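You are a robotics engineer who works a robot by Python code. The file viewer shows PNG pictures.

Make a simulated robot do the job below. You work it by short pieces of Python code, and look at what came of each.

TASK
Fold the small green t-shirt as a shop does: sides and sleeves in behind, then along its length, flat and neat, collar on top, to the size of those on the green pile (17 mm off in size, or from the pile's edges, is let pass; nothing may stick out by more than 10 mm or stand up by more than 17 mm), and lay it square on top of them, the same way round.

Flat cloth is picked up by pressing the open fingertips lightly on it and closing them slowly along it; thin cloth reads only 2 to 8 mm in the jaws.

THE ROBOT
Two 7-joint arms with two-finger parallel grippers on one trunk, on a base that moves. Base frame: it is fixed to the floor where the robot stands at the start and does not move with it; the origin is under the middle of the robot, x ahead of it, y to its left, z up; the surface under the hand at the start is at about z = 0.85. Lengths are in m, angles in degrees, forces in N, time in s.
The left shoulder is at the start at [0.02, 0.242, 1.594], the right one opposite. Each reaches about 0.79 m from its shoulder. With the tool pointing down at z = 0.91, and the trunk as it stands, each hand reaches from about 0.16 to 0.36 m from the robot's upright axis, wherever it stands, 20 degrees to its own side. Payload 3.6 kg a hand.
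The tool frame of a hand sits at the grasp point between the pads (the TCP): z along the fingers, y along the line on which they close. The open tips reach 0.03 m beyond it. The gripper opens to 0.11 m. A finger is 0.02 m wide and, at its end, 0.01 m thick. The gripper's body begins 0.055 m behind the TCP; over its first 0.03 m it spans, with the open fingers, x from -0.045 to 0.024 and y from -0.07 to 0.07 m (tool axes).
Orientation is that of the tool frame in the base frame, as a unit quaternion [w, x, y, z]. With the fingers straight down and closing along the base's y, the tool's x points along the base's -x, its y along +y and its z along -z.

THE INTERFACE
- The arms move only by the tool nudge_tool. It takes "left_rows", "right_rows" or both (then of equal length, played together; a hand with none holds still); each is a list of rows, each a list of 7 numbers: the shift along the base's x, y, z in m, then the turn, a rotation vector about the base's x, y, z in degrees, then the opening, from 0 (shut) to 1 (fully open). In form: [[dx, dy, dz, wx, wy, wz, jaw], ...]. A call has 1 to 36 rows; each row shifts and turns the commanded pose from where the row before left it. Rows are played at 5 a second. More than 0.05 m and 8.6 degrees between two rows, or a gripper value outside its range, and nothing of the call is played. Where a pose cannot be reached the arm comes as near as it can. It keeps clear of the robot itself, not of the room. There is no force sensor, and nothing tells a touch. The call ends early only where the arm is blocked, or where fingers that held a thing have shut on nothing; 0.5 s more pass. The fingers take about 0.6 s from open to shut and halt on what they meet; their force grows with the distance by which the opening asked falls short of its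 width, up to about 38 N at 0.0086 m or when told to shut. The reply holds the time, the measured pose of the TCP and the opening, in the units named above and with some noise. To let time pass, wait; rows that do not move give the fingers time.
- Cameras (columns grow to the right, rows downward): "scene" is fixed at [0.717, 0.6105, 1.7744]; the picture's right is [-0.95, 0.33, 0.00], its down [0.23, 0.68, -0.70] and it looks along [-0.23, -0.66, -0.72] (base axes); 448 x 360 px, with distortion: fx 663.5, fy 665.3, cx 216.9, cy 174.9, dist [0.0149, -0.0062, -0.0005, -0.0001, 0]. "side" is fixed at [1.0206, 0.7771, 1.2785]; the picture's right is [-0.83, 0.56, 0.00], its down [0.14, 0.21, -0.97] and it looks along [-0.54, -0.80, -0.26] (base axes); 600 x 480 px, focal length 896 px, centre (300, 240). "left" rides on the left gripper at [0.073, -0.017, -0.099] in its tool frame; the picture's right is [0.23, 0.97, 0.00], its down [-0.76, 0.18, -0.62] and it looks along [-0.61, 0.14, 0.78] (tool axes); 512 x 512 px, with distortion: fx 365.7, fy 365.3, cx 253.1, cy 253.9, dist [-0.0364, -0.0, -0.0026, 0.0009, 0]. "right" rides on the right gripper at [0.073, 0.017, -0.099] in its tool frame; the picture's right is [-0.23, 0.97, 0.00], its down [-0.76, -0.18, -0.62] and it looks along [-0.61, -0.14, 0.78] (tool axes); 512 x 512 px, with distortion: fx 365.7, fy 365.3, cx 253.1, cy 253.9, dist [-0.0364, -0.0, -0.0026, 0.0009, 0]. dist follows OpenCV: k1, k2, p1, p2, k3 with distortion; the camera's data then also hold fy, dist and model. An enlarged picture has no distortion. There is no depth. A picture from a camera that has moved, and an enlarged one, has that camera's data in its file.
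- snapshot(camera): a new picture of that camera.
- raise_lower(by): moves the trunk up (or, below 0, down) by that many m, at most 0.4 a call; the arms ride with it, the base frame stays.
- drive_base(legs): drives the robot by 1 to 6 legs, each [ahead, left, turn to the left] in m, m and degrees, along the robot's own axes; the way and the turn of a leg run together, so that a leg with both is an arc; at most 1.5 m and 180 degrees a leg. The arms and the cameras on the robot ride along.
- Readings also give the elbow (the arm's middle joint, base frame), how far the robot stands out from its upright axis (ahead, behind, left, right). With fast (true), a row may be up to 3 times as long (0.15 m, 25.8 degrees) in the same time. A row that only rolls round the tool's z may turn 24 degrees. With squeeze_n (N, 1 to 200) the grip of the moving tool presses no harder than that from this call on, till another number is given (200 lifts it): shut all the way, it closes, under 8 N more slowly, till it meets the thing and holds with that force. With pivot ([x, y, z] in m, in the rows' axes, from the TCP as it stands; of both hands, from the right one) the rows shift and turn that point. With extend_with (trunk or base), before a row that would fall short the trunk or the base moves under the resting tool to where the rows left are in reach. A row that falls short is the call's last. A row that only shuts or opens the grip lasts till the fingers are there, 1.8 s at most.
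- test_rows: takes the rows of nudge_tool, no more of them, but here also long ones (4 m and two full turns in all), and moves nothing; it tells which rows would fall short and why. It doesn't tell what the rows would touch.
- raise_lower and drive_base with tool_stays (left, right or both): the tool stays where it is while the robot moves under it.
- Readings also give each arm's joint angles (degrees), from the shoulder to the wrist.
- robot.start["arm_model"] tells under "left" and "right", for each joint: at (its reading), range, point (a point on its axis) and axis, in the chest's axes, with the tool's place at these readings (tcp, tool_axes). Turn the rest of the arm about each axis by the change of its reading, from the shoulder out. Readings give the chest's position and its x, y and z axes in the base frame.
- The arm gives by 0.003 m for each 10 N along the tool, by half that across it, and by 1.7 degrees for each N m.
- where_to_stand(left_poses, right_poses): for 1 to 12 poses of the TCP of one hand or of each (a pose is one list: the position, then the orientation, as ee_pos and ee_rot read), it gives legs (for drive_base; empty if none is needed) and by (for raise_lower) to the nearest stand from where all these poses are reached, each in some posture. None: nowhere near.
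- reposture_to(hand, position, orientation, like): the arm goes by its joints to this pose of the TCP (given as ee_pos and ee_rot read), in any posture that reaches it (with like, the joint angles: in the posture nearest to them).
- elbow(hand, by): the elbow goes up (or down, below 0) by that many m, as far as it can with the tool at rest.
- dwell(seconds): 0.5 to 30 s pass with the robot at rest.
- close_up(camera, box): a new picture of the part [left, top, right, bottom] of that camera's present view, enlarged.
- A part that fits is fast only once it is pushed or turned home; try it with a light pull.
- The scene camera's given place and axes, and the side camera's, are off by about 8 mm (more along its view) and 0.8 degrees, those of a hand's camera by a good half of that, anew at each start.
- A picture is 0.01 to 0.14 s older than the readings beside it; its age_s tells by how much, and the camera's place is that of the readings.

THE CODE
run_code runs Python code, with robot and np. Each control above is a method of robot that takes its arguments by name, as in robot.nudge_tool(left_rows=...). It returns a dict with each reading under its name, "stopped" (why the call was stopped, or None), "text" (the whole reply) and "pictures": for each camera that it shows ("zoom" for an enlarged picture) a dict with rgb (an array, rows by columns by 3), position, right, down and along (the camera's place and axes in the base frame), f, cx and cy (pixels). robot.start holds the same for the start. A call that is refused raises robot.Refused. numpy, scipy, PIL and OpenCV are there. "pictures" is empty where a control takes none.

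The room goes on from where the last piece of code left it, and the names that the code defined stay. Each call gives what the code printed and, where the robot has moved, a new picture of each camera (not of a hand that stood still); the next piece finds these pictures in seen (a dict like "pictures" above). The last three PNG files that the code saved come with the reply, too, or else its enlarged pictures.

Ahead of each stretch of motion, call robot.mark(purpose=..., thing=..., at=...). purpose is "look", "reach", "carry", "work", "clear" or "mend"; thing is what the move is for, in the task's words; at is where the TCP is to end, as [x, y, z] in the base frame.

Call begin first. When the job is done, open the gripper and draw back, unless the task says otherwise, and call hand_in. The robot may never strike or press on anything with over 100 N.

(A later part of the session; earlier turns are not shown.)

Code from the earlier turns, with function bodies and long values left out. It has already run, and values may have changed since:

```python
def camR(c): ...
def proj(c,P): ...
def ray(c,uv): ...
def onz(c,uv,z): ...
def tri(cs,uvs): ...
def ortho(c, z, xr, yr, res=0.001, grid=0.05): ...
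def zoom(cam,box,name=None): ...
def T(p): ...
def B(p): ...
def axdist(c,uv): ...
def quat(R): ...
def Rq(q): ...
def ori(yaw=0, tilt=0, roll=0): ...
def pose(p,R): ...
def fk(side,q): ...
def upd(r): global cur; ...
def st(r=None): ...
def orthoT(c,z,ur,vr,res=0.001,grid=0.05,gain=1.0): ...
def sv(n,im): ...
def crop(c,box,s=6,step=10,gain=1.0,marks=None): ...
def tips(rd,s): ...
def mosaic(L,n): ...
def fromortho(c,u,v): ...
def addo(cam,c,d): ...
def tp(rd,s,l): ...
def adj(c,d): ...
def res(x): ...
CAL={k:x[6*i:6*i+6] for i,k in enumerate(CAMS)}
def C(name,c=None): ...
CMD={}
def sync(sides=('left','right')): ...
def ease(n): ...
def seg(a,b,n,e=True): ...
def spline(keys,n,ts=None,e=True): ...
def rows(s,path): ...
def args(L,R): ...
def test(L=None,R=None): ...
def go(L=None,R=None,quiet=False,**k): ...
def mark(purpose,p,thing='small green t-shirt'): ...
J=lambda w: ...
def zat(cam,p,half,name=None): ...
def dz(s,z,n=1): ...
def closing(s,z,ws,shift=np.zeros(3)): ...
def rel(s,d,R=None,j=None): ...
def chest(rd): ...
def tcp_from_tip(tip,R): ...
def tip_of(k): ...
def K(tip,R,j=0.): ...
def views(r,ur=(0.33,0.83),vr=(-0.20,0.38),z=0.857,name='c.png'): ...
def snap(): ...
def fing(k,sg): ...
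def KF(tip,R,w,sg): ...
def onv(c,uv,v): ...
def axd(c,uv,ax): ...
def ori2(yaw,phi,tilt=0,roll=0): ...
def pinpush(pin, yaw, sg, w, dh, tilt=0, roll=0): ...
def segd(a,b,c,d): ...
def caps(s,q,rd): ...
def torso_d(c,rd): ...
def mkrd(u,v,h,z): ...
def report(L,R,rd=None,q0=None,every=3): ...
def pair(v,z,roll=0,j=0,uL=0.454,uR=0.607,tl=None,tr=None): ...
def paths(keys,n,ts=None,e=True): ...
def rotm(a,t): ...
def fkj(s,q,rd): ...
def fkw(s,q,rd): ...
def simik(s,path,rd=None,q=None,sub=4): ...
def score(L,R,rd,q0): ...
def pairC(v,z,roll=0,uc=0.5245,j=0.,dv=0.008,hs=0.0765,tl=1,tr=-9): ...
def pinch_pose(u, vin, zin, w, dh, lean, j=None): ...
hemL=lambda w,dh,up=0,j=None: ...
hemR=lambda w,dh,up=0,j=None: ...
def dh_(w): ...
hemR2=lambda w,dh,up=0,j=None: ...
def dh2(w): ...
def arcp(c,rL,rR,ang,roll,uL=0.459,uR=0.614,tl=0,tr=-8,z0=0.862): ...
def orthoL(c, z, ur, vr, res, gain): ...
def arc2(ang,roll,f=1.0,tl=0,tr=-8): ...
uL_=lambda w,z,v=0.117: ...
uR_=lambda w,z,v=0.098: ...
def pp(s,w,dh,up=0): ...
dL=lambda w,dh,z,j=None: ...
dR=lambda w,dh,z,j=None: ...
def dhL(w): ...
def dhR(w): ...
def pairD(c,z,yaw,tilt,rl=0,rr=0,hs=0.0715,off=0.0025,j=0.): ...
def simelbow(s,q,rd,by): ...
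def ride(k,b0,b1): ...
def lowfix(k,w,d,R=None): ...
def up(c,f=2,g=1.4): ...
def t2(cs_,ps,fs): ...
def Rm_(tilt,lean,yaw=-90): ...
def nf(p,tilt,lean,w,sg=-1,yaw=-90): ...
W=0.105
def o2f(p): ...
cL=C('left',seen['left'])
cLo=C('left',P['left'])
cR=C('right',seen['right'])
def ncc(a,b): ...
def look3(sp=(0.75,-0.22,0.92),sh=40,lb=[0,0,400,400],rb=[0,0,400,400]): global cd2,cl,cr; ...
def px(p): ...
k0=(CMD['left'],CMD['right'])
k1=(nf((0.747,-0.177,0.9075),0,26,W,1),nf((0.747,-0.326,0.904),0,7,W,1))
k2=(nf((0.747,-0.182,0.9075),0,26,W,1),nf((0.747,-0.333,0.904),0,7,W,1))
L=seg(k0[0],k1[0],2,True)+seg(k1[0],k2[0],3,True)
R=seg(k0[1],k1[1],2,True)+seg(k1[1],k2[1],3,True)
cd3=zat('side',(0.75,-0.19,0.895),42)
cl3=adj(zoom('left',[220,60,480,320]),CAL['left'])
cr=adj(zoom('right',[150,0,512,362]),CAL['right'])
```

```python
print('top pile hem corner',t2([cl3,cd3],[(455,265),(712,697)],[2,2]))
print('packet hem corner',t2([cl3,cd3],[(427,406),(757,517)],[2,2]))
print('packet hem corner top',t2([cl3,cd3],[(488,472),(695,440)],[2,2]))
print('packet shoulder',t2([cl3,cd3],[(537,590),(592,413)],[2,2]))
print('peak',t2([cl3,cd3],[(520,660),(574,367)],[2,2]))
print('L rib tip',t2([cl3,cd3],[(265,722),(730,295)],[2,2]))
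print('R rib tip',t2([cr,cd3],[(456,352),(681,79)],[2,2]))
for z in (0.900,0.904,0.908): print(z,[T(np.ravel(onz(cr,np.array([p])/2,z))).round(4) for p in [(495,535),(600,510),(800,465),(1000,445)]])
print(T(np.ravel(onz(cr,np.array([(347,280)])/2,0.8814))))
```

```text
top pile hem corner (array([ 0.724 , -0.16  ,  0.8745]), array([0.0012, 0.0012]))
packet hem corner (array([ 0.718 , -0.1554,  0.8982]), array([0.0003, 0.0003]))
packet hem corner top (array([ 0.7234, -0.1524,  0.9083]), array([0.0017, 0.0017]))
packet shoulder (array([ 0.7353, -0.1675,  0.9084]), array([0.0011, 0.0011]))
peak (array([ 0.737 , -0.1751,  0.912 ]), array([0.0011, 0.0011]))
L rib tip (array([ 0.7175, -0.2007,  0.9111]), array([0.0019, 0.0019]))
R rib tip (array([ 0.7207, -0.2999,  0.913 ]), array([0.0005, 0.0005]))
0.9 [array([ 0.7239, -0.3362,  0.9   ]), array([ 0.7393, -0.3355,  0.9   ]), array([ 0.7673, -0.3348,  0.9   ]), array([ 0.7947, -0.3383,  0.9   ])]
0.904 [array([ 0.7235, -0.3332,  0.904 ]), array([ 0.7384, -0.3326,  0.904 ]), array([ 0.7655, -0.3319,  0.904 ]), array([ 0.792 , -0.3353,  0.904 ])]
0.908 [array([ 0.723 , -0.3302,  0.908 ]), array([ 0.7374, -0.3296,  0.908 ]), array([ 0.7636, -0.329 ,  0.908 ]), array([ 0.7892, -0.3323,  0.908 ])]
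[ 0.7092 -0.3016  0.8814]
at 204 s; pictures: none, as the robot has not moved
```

```python
k0=(CMD['left'],CMD['right'])
k1=(nf((0.747,-0.181,0.935),0,26,W,1),nf((0.747,-0.332,0.932),0,7,W,1))
k2=(nf((0.735,-0.150,0.99),5,24,0.11,1),nf((0.735,-0.305,0.99),5,7,0.11,1))
L,R=paths([k0,k1,k2],8,ts=[0,0.4,1])
report(L,R,every=2)
print([fing(k,1).round(3).tolist() for k in L])
print(robot.test_rows(**args(L,R))['text'][:400])
mark('clear',k2[0][0])
r=go(L,R,quiet=True)
cd3=zat('side',(0.75,-0.22,0.895),45); sv('c.png',up(cd3,2,1.7))
cl3=adj(zoom('left',[212,20,512,320]),CAL['left']); sv('a.png',up(cl3,2,1.4))
cs=zat('scene',(0.82,-0.25,0.9),55); sv('b.png',up(cs,2.5,1.8))
```

```text
1 L [ 68   6 -76  68  91 -76   3] 0.000 R [  46   -9    5   69   36 -139  125] 0.000 arms 0.039 torso 0.192 0.118 wall 0.035 elz 1.14 1.06
3 L [ 70   7 -76  71  92 -78   6] 0.000 R [  47  -11    8   73   36 -144  126] 0.000 arms 0.038 torso 0.199 0.114 wall 0.037 elz 1.15 1.07
5 L [ 72  10 -77  80  91 -81  13] 0.000 R [  46  -15   10   81   36 -150  127] 0.000 arms 0.039 torso 0.210 0.097 wall 0.050 elz 1.16 1.07
7 L [ 74  14 -78  87  92 -84  18] 0.000 R [  46  -19   12   87   35 -155  128] 0.000 arms 0.040 torso 0.213 0.081 wall 0.063 elz 1.17 1.07
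[[0.747, -0.182, 0.913], [0.747, -0.182, 0.921], [0.747, -0.181, 0.931], [0.747, -0.179, 0.943], [0.745, -0.173, 0.957], [0.741, -0.165, 0.97], [0.738, -0.157, 0.982], [0.735, -0.15, 0.99]]
every row is in reach
err mm {'left': [-1.3, 0.5, 0.2], 'right': [-0.7, -0.5, 0.5]} stopped None
at 206 s; pictures: scene, right, left, side, c.png, a.png, b.png
```

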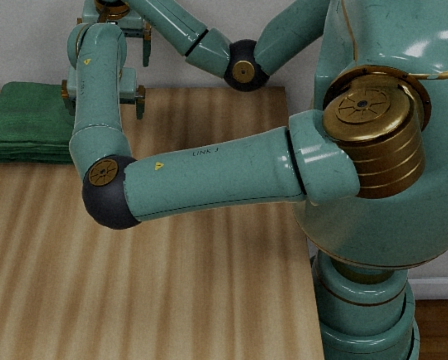

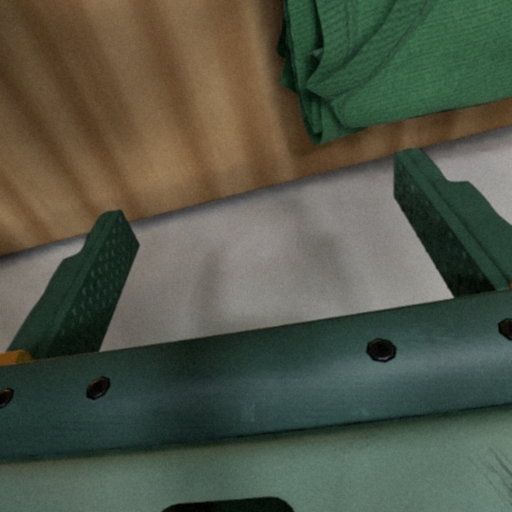

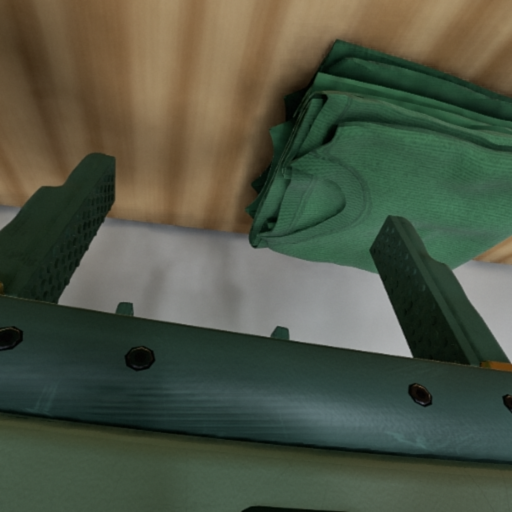

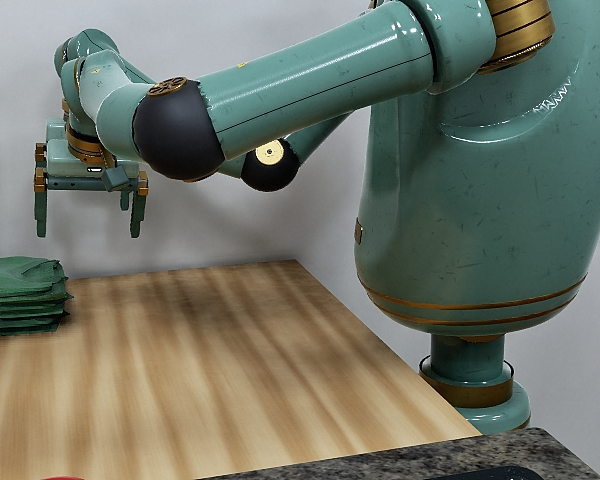

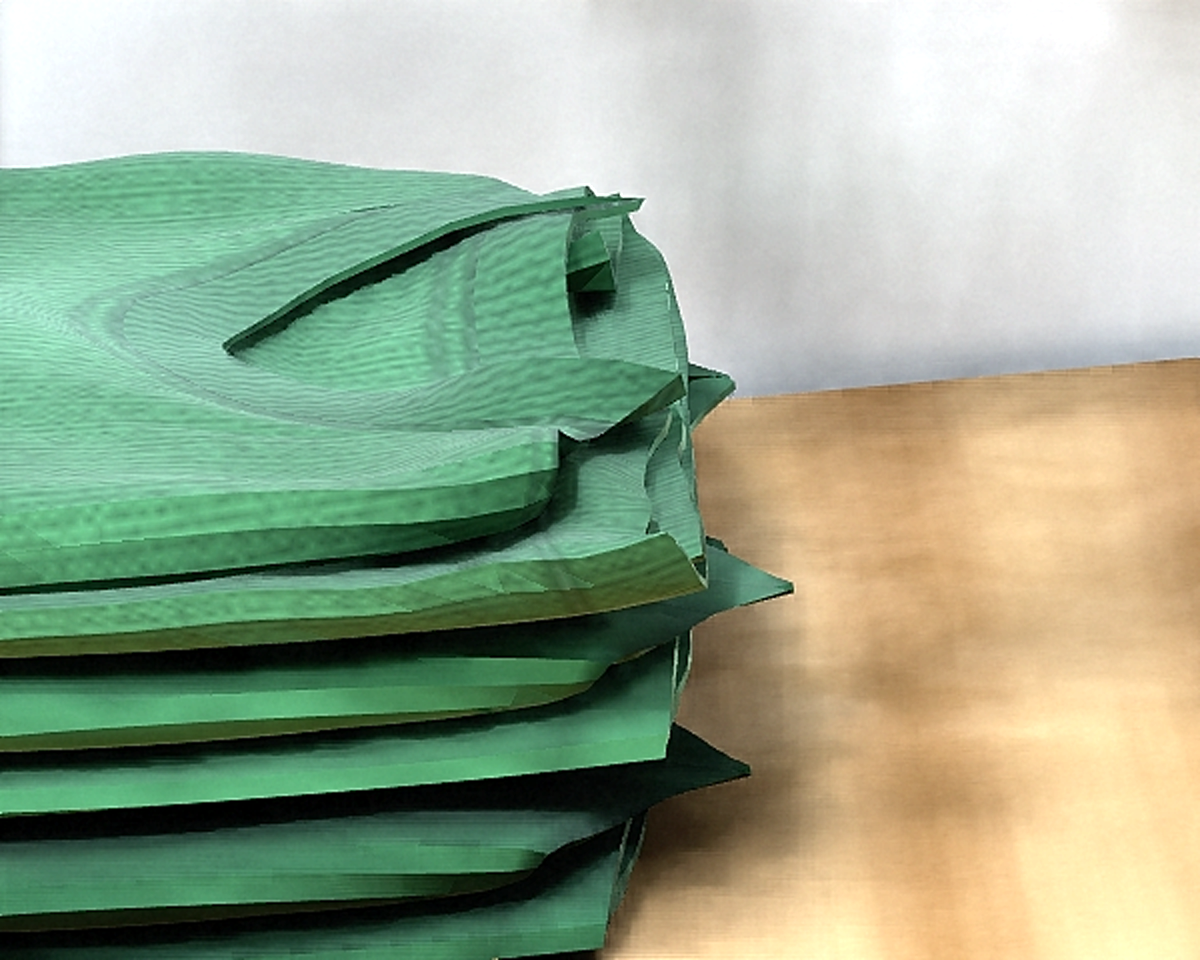

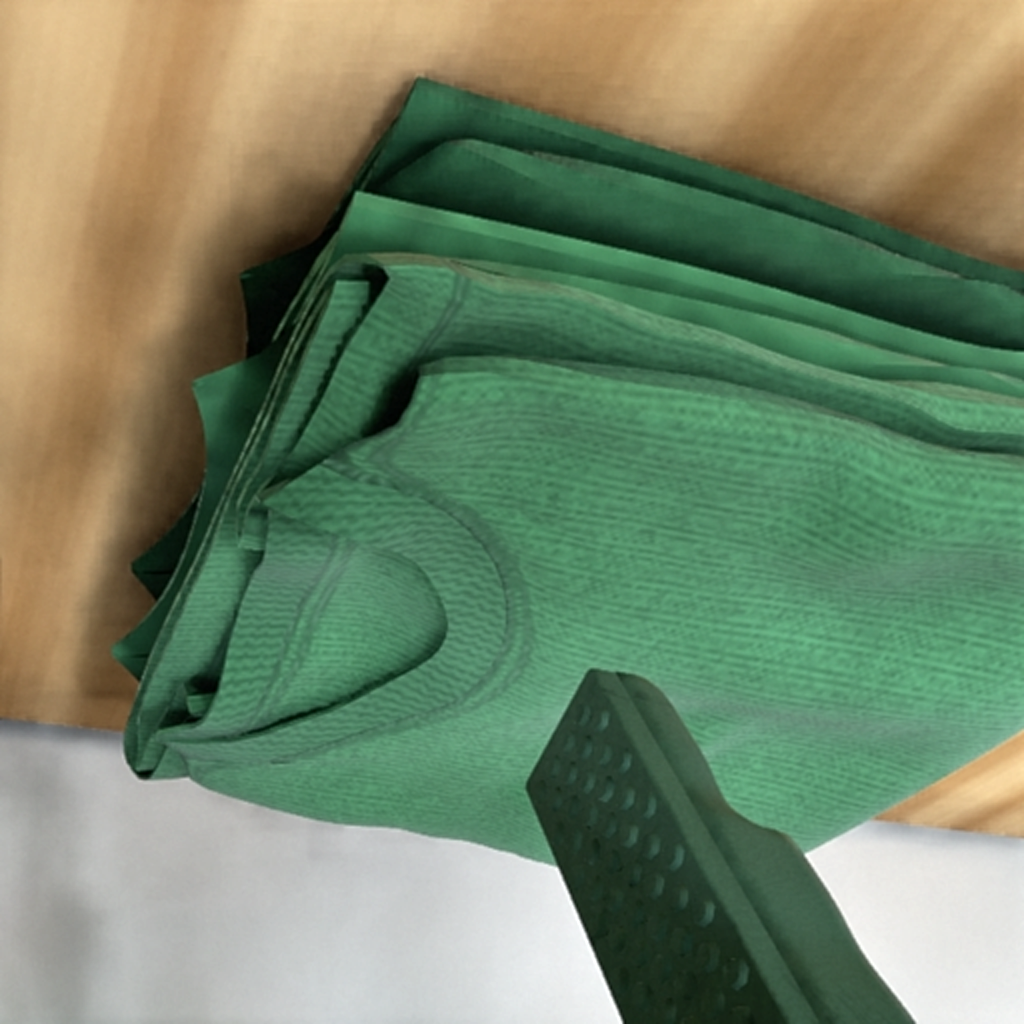

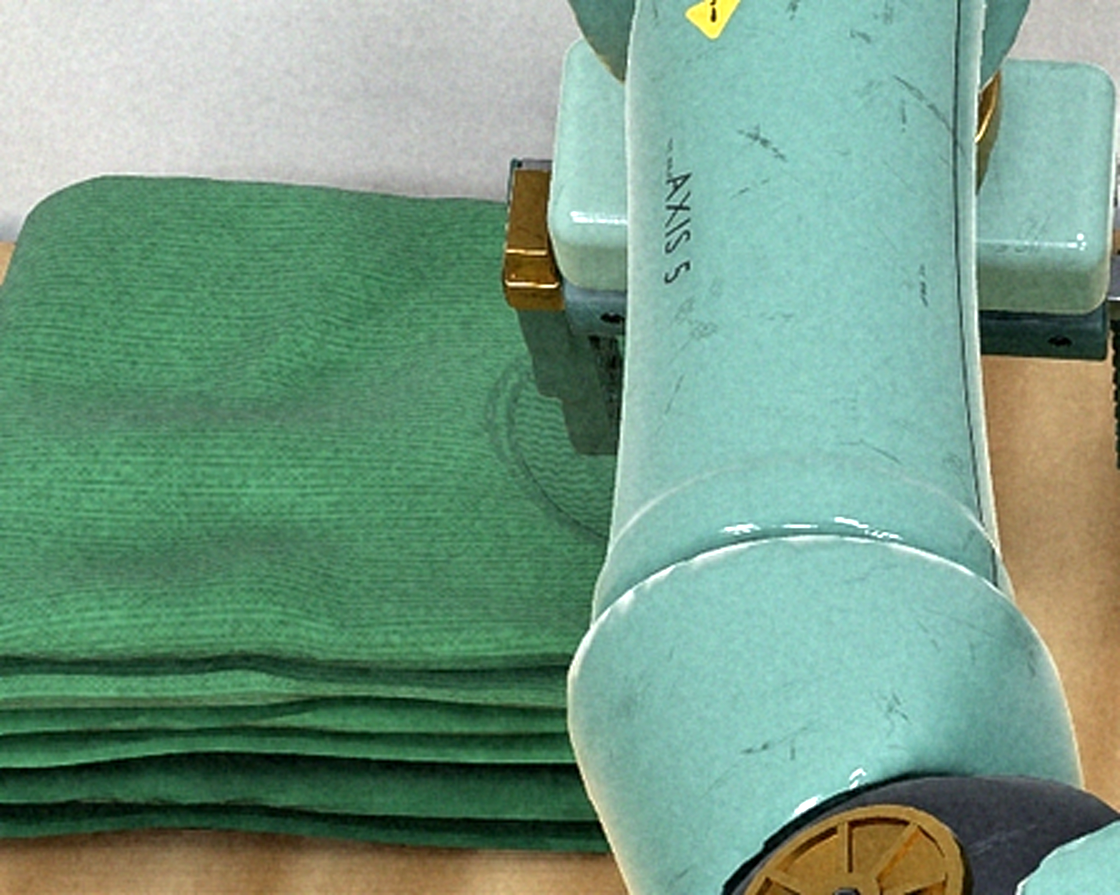

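```python
cr3=adj(zoom('right',[256,0,512,256]),CAL['right'])
print('pile hem corner',t2([cl3,cd3],[(357,192),(665,757)],[2,2]))
print('hem corner',t2([cl3,cd3],[(364,256),(705,585)],[2,2]))
print('hem corner top',t2([cl3,cd3],[(385,268),(668,535)],[2,2]))
print('shoulder',t2([cl3,cd3],[(422,376),(558,468)],[2,2]))
print('L rib',t2([cl3,cd3],[(260,495),(681,378)],[2,2]))
print('R rib',t2([cl3,cd3],[(157,733),(644,200)],[2,2]))
print('R hem',t2([cl3,cd3],[(145,778),(586,188)],[2,2]))
print('neck',t2([cl3,cd3],[(444,638),(226,347)],[2,2]))
cs6=zat('scene',(0.86,-0.25,0.91),36)
cl6=adj(zoom('left',[330,90,512,272]),CAL['left'])
def hmap(ca,cb,us,vs,h=0.014):
    for u in us:
        row=[]
        for v in vs:
            zs=np.arange(0.900,0.936,0.001)
            sc=[ncc(orthoT(ca,z,(u-h,u+h),(v-h,v+h),0.0004,0,1),orthoT(cb,z,(u-h,u+h),(v-h,v+h),0.0004,0,1)) for z in zs]
            row.append('%.3f(%.2f)'%(zs[np.argmax(sc)],max(sc)))
        print(u,row)
hmap(cs6,cl6,[0.80,0.83,0.86,0.885],[-0.18,-0.21,-0.24,-0.27,-0.30])
sv('a.png',np.hstack([orthoL(cs6,0.913,(0.70,0.95),(-0.37,-0.13),0.0003,1.9),orthoL(cl3,0.913,(0.70,0.95),(-0.37,-0.13),0.0003,1.4)]))
sv('b.png',up(cr3,2,1.8))
sv('c.png',orthoL(cr3,0.905,(0.69,0.92),(-0.38,-0.2),0.00025,1.8))
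```

```text
pile hem corner (array([ 0.724 , -0.1584,  0.8752]), array([0.0011, 0.0011]))
hem corner (array([ 0.7188, -0.1514,  0.9004]), array([0.0004, 0.0004]))
hem corner top (array([ 0.7216, -0.1482,  0.9077]), array([0.0011, 0.0011]))
shoulder (array([ 0.7341, -0.1633,  0.913 ]), array([0.0012, 0.0012]))
L rib (array([ 0.7171, -0.1979,  0.9128]), array([0.0019, 0.0019]))
R rib (array([ 0.7191, -0.2926,  0.911 ]), array([0.0017, 0.0017]))
R hem (array([ 0.7261, -0.3361,  0.9011]), array([0.0022, 0.0022]))
neck (array([ 0.7746, -0.2395,  0.9098]), array([0.0021, 0.0021]))
0.8 ['0.915(0.28)', '0.913(0.20)', '0.900(0.09)', '0.907(0.12)', '0.911(0.21)']
0.83 ['0.913(0.08)', '0.901(0.07)', '0.932(0.02)', '0.902(0.05)', '0.919(0.08)']
0.86 ['0.928(0.11)', '0.900(0.09)', '0.908(0.20)', '0.930(0.13)', '0.932(0.11)']
0.885 ['0.927(0.04)', '0.900(0.10)', '0.911(0.23)', '0.913(0.16)', '0.917(0.06)']
at 206 s; pictures: a.png, b.png, c.png
```

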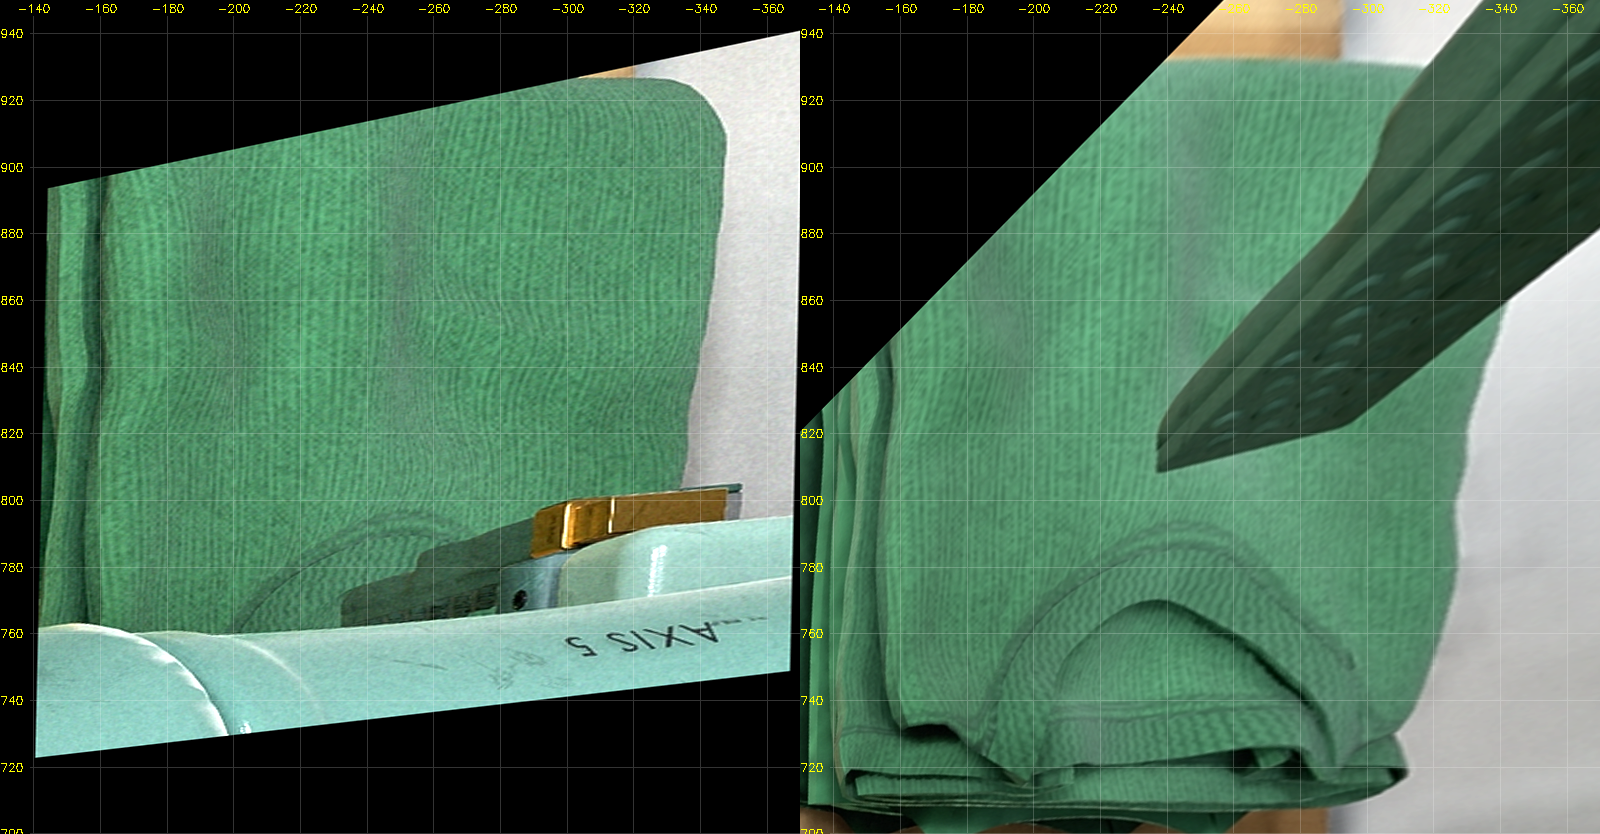

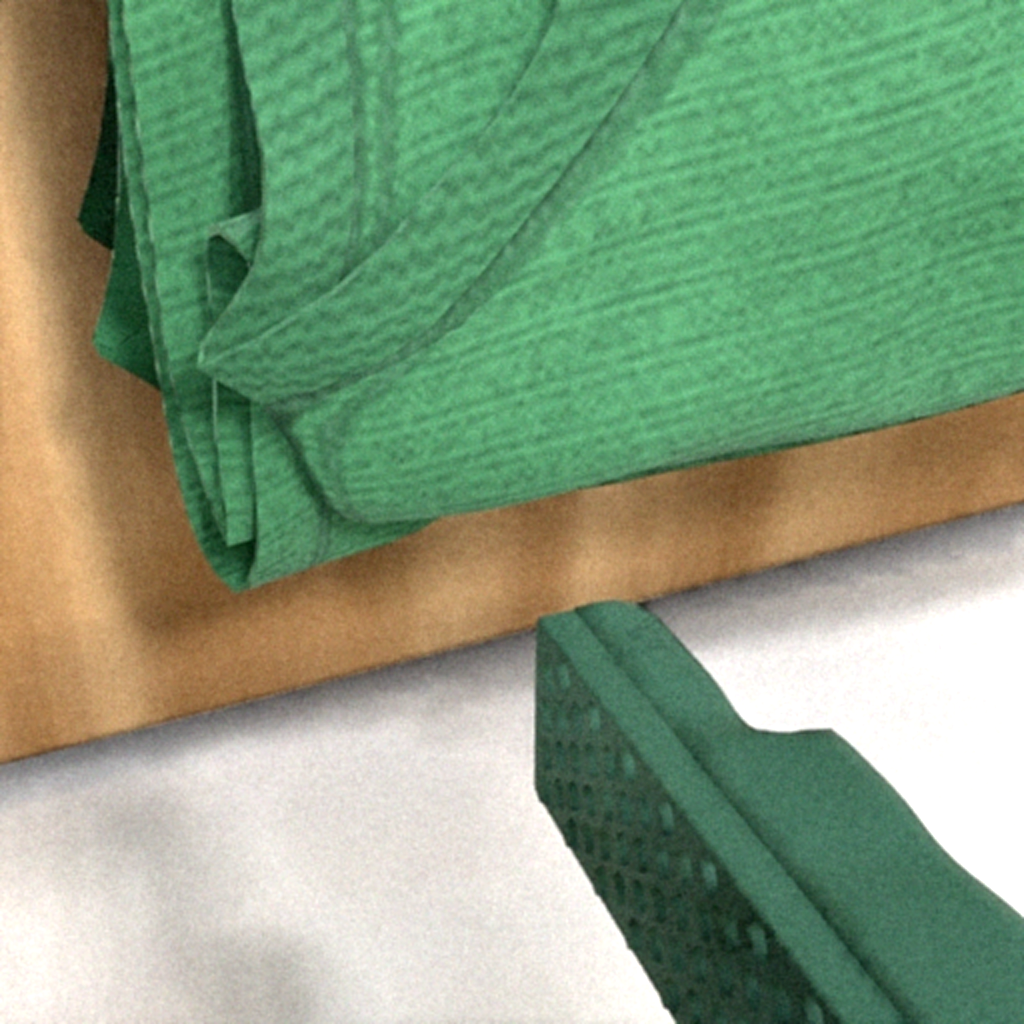

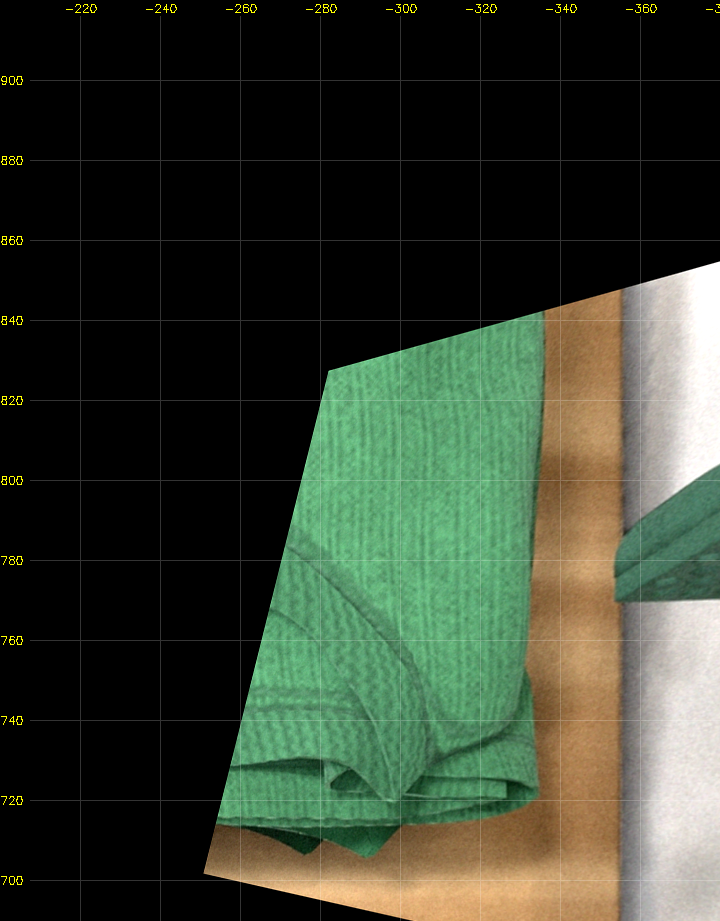

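```python
k0=(CMD['left'],CMD['right'])
RL=Rm_(2,15)
def lp(v,z,w=0.026): return K(np.array([0.7435,v,z]),RL,J(w))
k1=(K(np.array([0.735,-0.128,0.94]),Rm_(3,17),J(0.035)),nf((0.746,-0.311,0.945),1.5,7,0.11,1))
k2=(lp(-0.130,0.8975),nf((0.748,-0.312,0.9075),0,7,0.11,1))
L,R=paths([k0,k1,k2],9,ts=[0,0.6,1])
report(L,R,every=2)
print([tip_of(k).round(3).tolist() for k in L]); print([round(k[2],2) for k in L])
print(robot.test_rows(**args(L,R))['text'][:400])
```

```text
1 L [ 74  13 -78  81  93 -85  13] 0.000 R [  46  -18   11   83   35 -153  128] 0.000 arms 0.048 torso 0.219 0.087 wall 0.061 elz 1.17 1.07
3 L [ 74  11 -78  73  95 -86   7] 0.000 R [  46  -15    9   79   35 -149  128] 0.000 arms 0.055 torso 0.218 0.095 wall 0.058 elz 1.17 1.06
5 L [ 73   8 -78  65  95 -85   3] 0.000 R [  45  -13    6   75   35 -144  127] 0.000 arms 0.055 torso 0.208 0.101 wall 0.056 elz 1.16 1.06
7 L [ 71   5 -78  58  94 -84  -1] 0.000 R [  45  -11    4   71   35 -140  127] 0.000 arms 0.054 torso 0.197 0.106 wall 0.056 elz 1.15 1.06
8 L [ 71   4 -78  56  94 -83  -3] 0.000 R [  45  -10    3   70   35 -138  126] 0.000 arms 0.052 torso 0.192 0.107 wall 0.056 elz 1.15 1.06
[[0.69, -0.146, 0.981], [0.702, -0.14, 0.974], [0.715, -0.135, 0.965], [0.726, -0.131, 0.955], [0.734, -0.128, 0.943], [0.738, -0.128, 0.93], [0.742, -0.128, 0.917], [0.743, -0.129, 0.906], [0.743, -0.13, 0.898]]
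[0.88, 0.72, 0.56, 0.42, 0.33, 0.29, 0.26, 0.24, 0.24]
every row is in reach
at 206 s; pictures: scene, side
```

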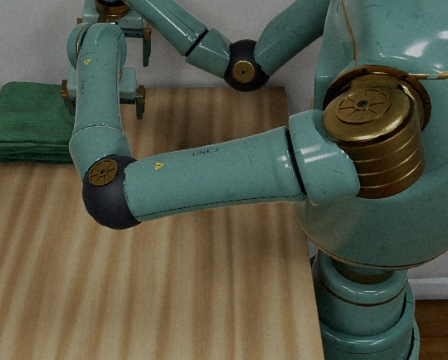

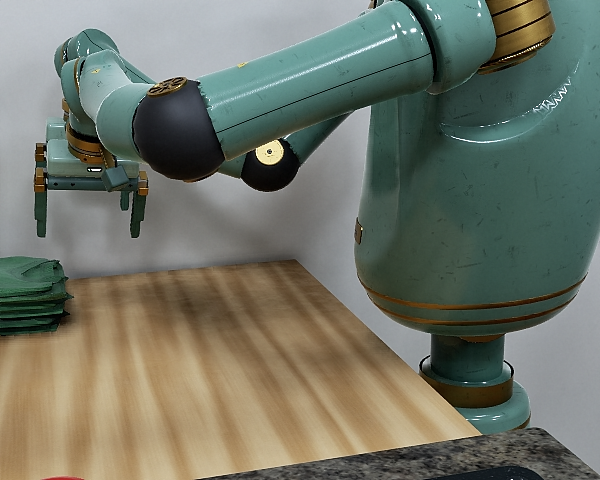

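```python
mark('reach',k2[0][0],'left edge of the small green t-shirt')
r=go(L,R,quiet=True)
cd3=zat('side',(0.75,-0.19,0.895),42); sv('c.png',up(cd3,2,1.7))
cl3=adj(zoom('left',[120,60,400,340]),CAL['left']); sv('a.png',up(cl3,2,1.4))
```

```text
err mm {'left': [-0.0, -0.4, 0.2], 'right': [-0.7, -0.6, 1.1]} stopped None
at 209 s; pictures: scene, right, left, side, c.png, a.png
```

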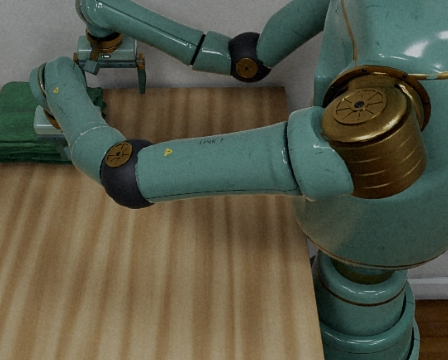

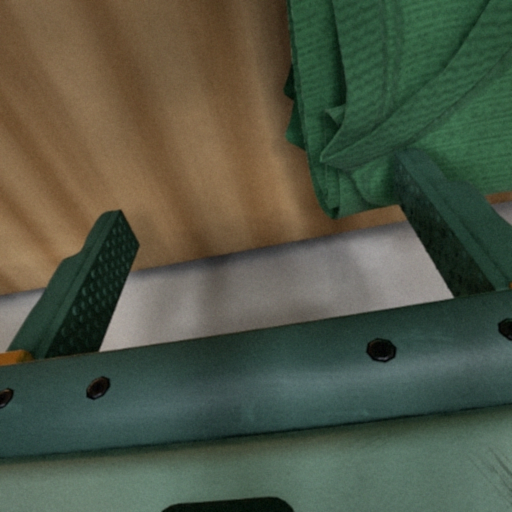

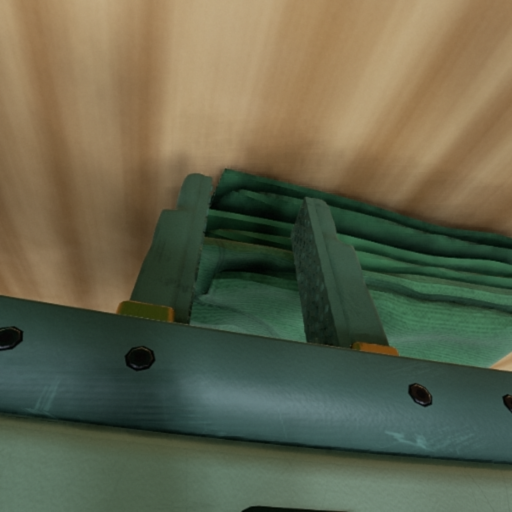

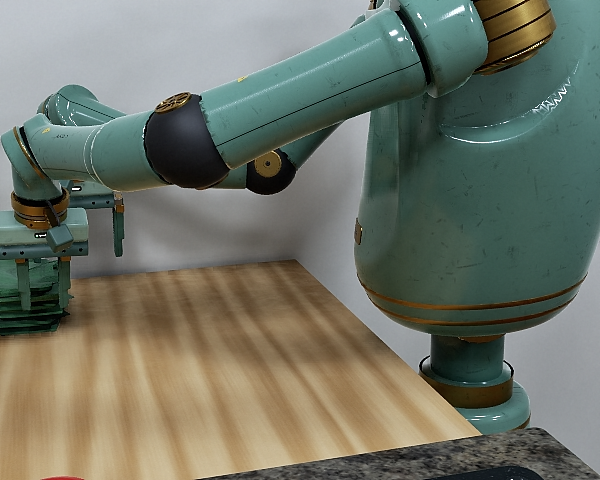

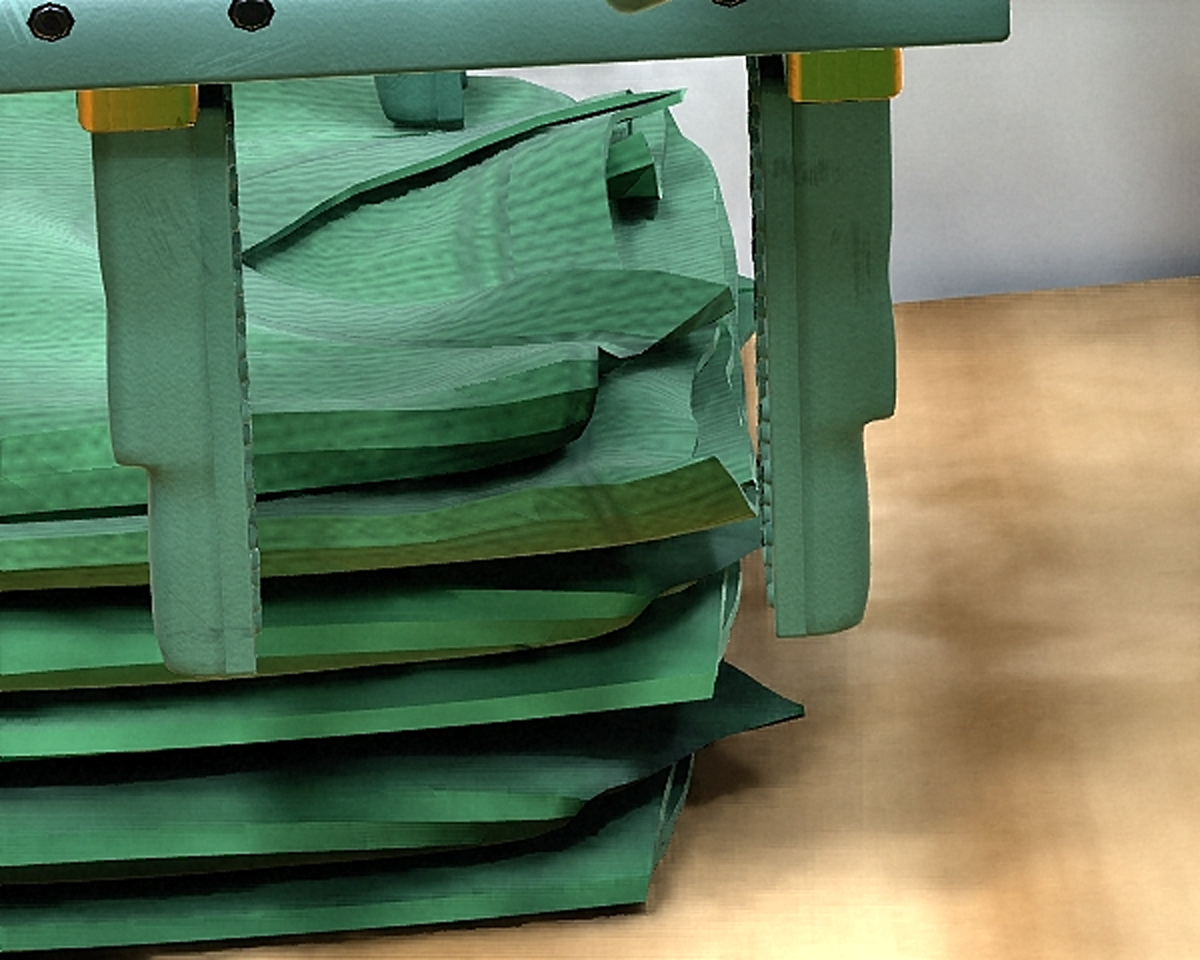

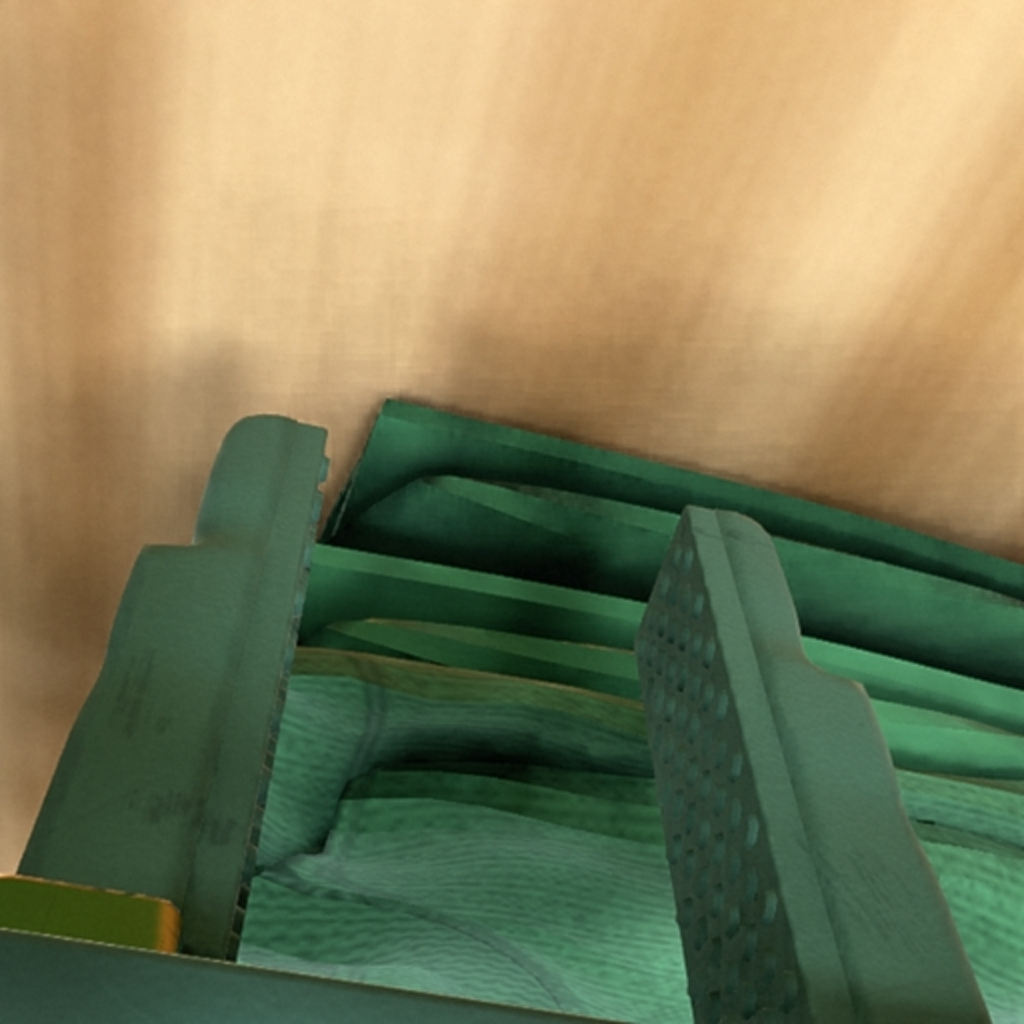

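```python
st(); print(r['text'][:900])
for sg in (-1,1): print(fing(CMD['left'],sg),(proj(cd3,B([fing(CMD['left'],sg)]))*2).round(0),(proj(cl3,B([fing(CMD['left'],sg)]))*2).round(0))
cd3=zat('side',(0.75,-0.19,0.895),42); sv('c.png',up(cd3,1.4,1.7))
```

```text
t 208.3 stopped None
left tcp [ 0.7424 -0.1227  0.9267] z [ 0.03 -0.25 -0.97] y [1.   0.   0.03] w 0.0559 elbow [0.591 0.173 1.15 ] q [70.8, 4.2, -78.2, 56.1, 93.6, -83.7, -2.1]
right tcp [ 0.6923 -0.3089  0.9384] z [ 0.01 -0.12 -0.99] y [1. 0. 0.] w 0.1091 elbow [ 0.418 -0.222  1.053] q [44.3, -10.0, 3.4, 71.2, 35.2, -138.7, 126.4]
base [0.2061 0.0311] -14.399999999999999 chest [0.2339 0.0203 1.273 ] out [0.62, 0.32, 0.31, 0.3]
time_s: 208.3
left_ee_pos: [0.6706, -0.3414, 0.9267]
left_ee_rot: [0.089, 0.801, 0.585, -0.093]
left_gripper_width: 0.0559
left_joint angles: [70.8, 4.2, -78.2, 56.1, 93.6, -83.7, -2.1]
left_elbow: [0.6151, -0.014, 1.1501]
right_ee_pos: [0.5665, -0.5038, 0.9384]
right_ee_rot: [0.039, 0.805, 0.59, -0.049]
right_gripper_width: 0.1091
right_joint angles: [44.3, -10.0, 3.4, 71.2, 35.2, -138.7, 126.4]
right_elbow: [0.3311, -0.3379, 1.0532]
left joints allow a turn about the tool's z of: [170.0, -170.0]
right joints allow a turn about the tool's z of: [60.0, -320.0]
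trunk travel left (down, up): [-0.387, 0.376]
robot x, y, heading: [0.2059, -0.0327, -32.0]
stands out: [0.62, 0.32, 0.31, 0.3]
chest position: [0.2291, -0.0514, 1.273]
chest axes: [[0.8466, -0.5259, -0.0817], [0.5277, 0.8495, 0.0], [0.0694, -0.0431, 0.9967]]
[ 0.7305 -0.13    0.897 ] [[657. 604.]] [[366. 527.]]
[ 0.7565 -0.13    0.898 ] [[423. 619.]] [[590. 572.]]
at 209 s; pictures: c.png
```

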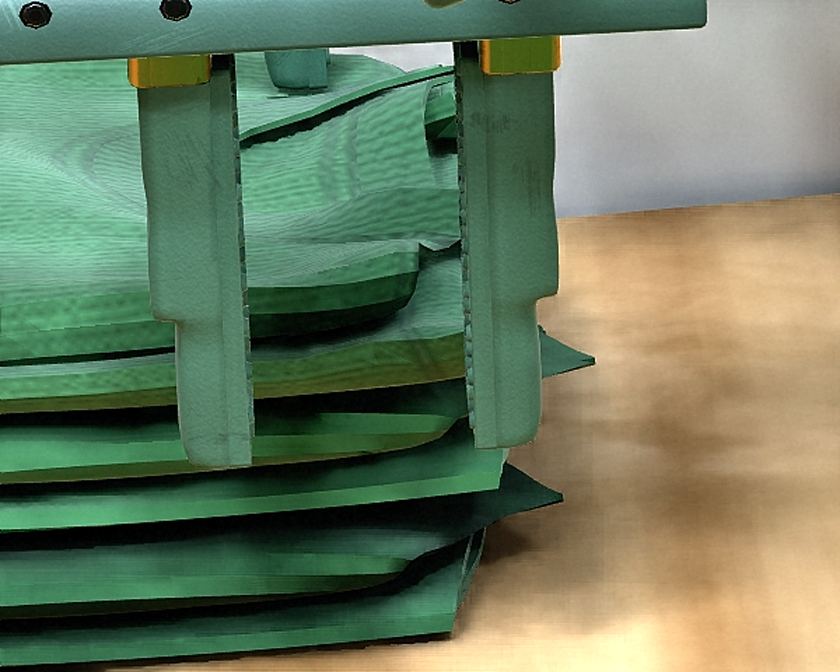

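```python
k0=(CMD['left'],CMD['right'])
k1=(lp(-0.140,0.8975),k0[1])
k2=(lp(-0.150,0.8975),nf((0.743,-0.320,0.9075),0,7,0.11,1))
L=seg(k0[0],k1[0],2,False)+seg(k1[0],k2[0],4,False); R=seg(k0[1],k1[1],2,False)+seg(k1[1],k2[1],4,False)
report(L,R,every=6)
mark('work',k2[0][0],'left edge of the small green t-shirt')
r=go(L,R)
cd3=zat('side',(0.75,-0.19,0.895),42); sv('c.png',up(cd3,2,1.7))
cl3=adj(zoom('left',[120,60,400,340]),CAL['left']); sv('a.png',up(cl3,2,1.4))
cr=adj(zoom('right',[212,0,512,300]),CAL['right']); sv('b.png',up(cr,2,1.6))
```

```text
5 L [ 71   0 -78  50  93 -83  -5] 0.000 R [  44   -9    4   72   36 -139  126] 0.000 arms 0.041 torso 0.179 0.107 wall 0.048 elz 1.15 1.05
t 210.9 stopped None
left tcp [ 0.7418 -0.1418  0.9272] z [ 0.03 -0.25 -0.97] y [1.   0.   0.04] w 0.0258 elbow [0.585 0.15  1.153] q [71.2, -0.2, -77.8, 50.5, 93.2, -83.1, -3.8]
right tcp [ 0.6876 -0.3168  0.9378] z [ 0.01 -0.12 -0.99] y [1.   0.   0.01] w 0.1091 elbow [ 0.415 -0.224  1.051] q [43.6, -9.5, 4.2, 72.4, 35.5, -139.2, 125.5]
base [0.2061 0.0311] -14.399999999999999 chest [0.2339 0.0203 1.273 ] out [0.62, 0.32, 0.3, 0.3]
err mm {'left': [-0.7, 0.4, 0.7], 'right': [-0.4, -0.5, 0.5]} stopped None
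at 211 s; pictures: scene, right, left, side, c.png, a.png, b.png
```

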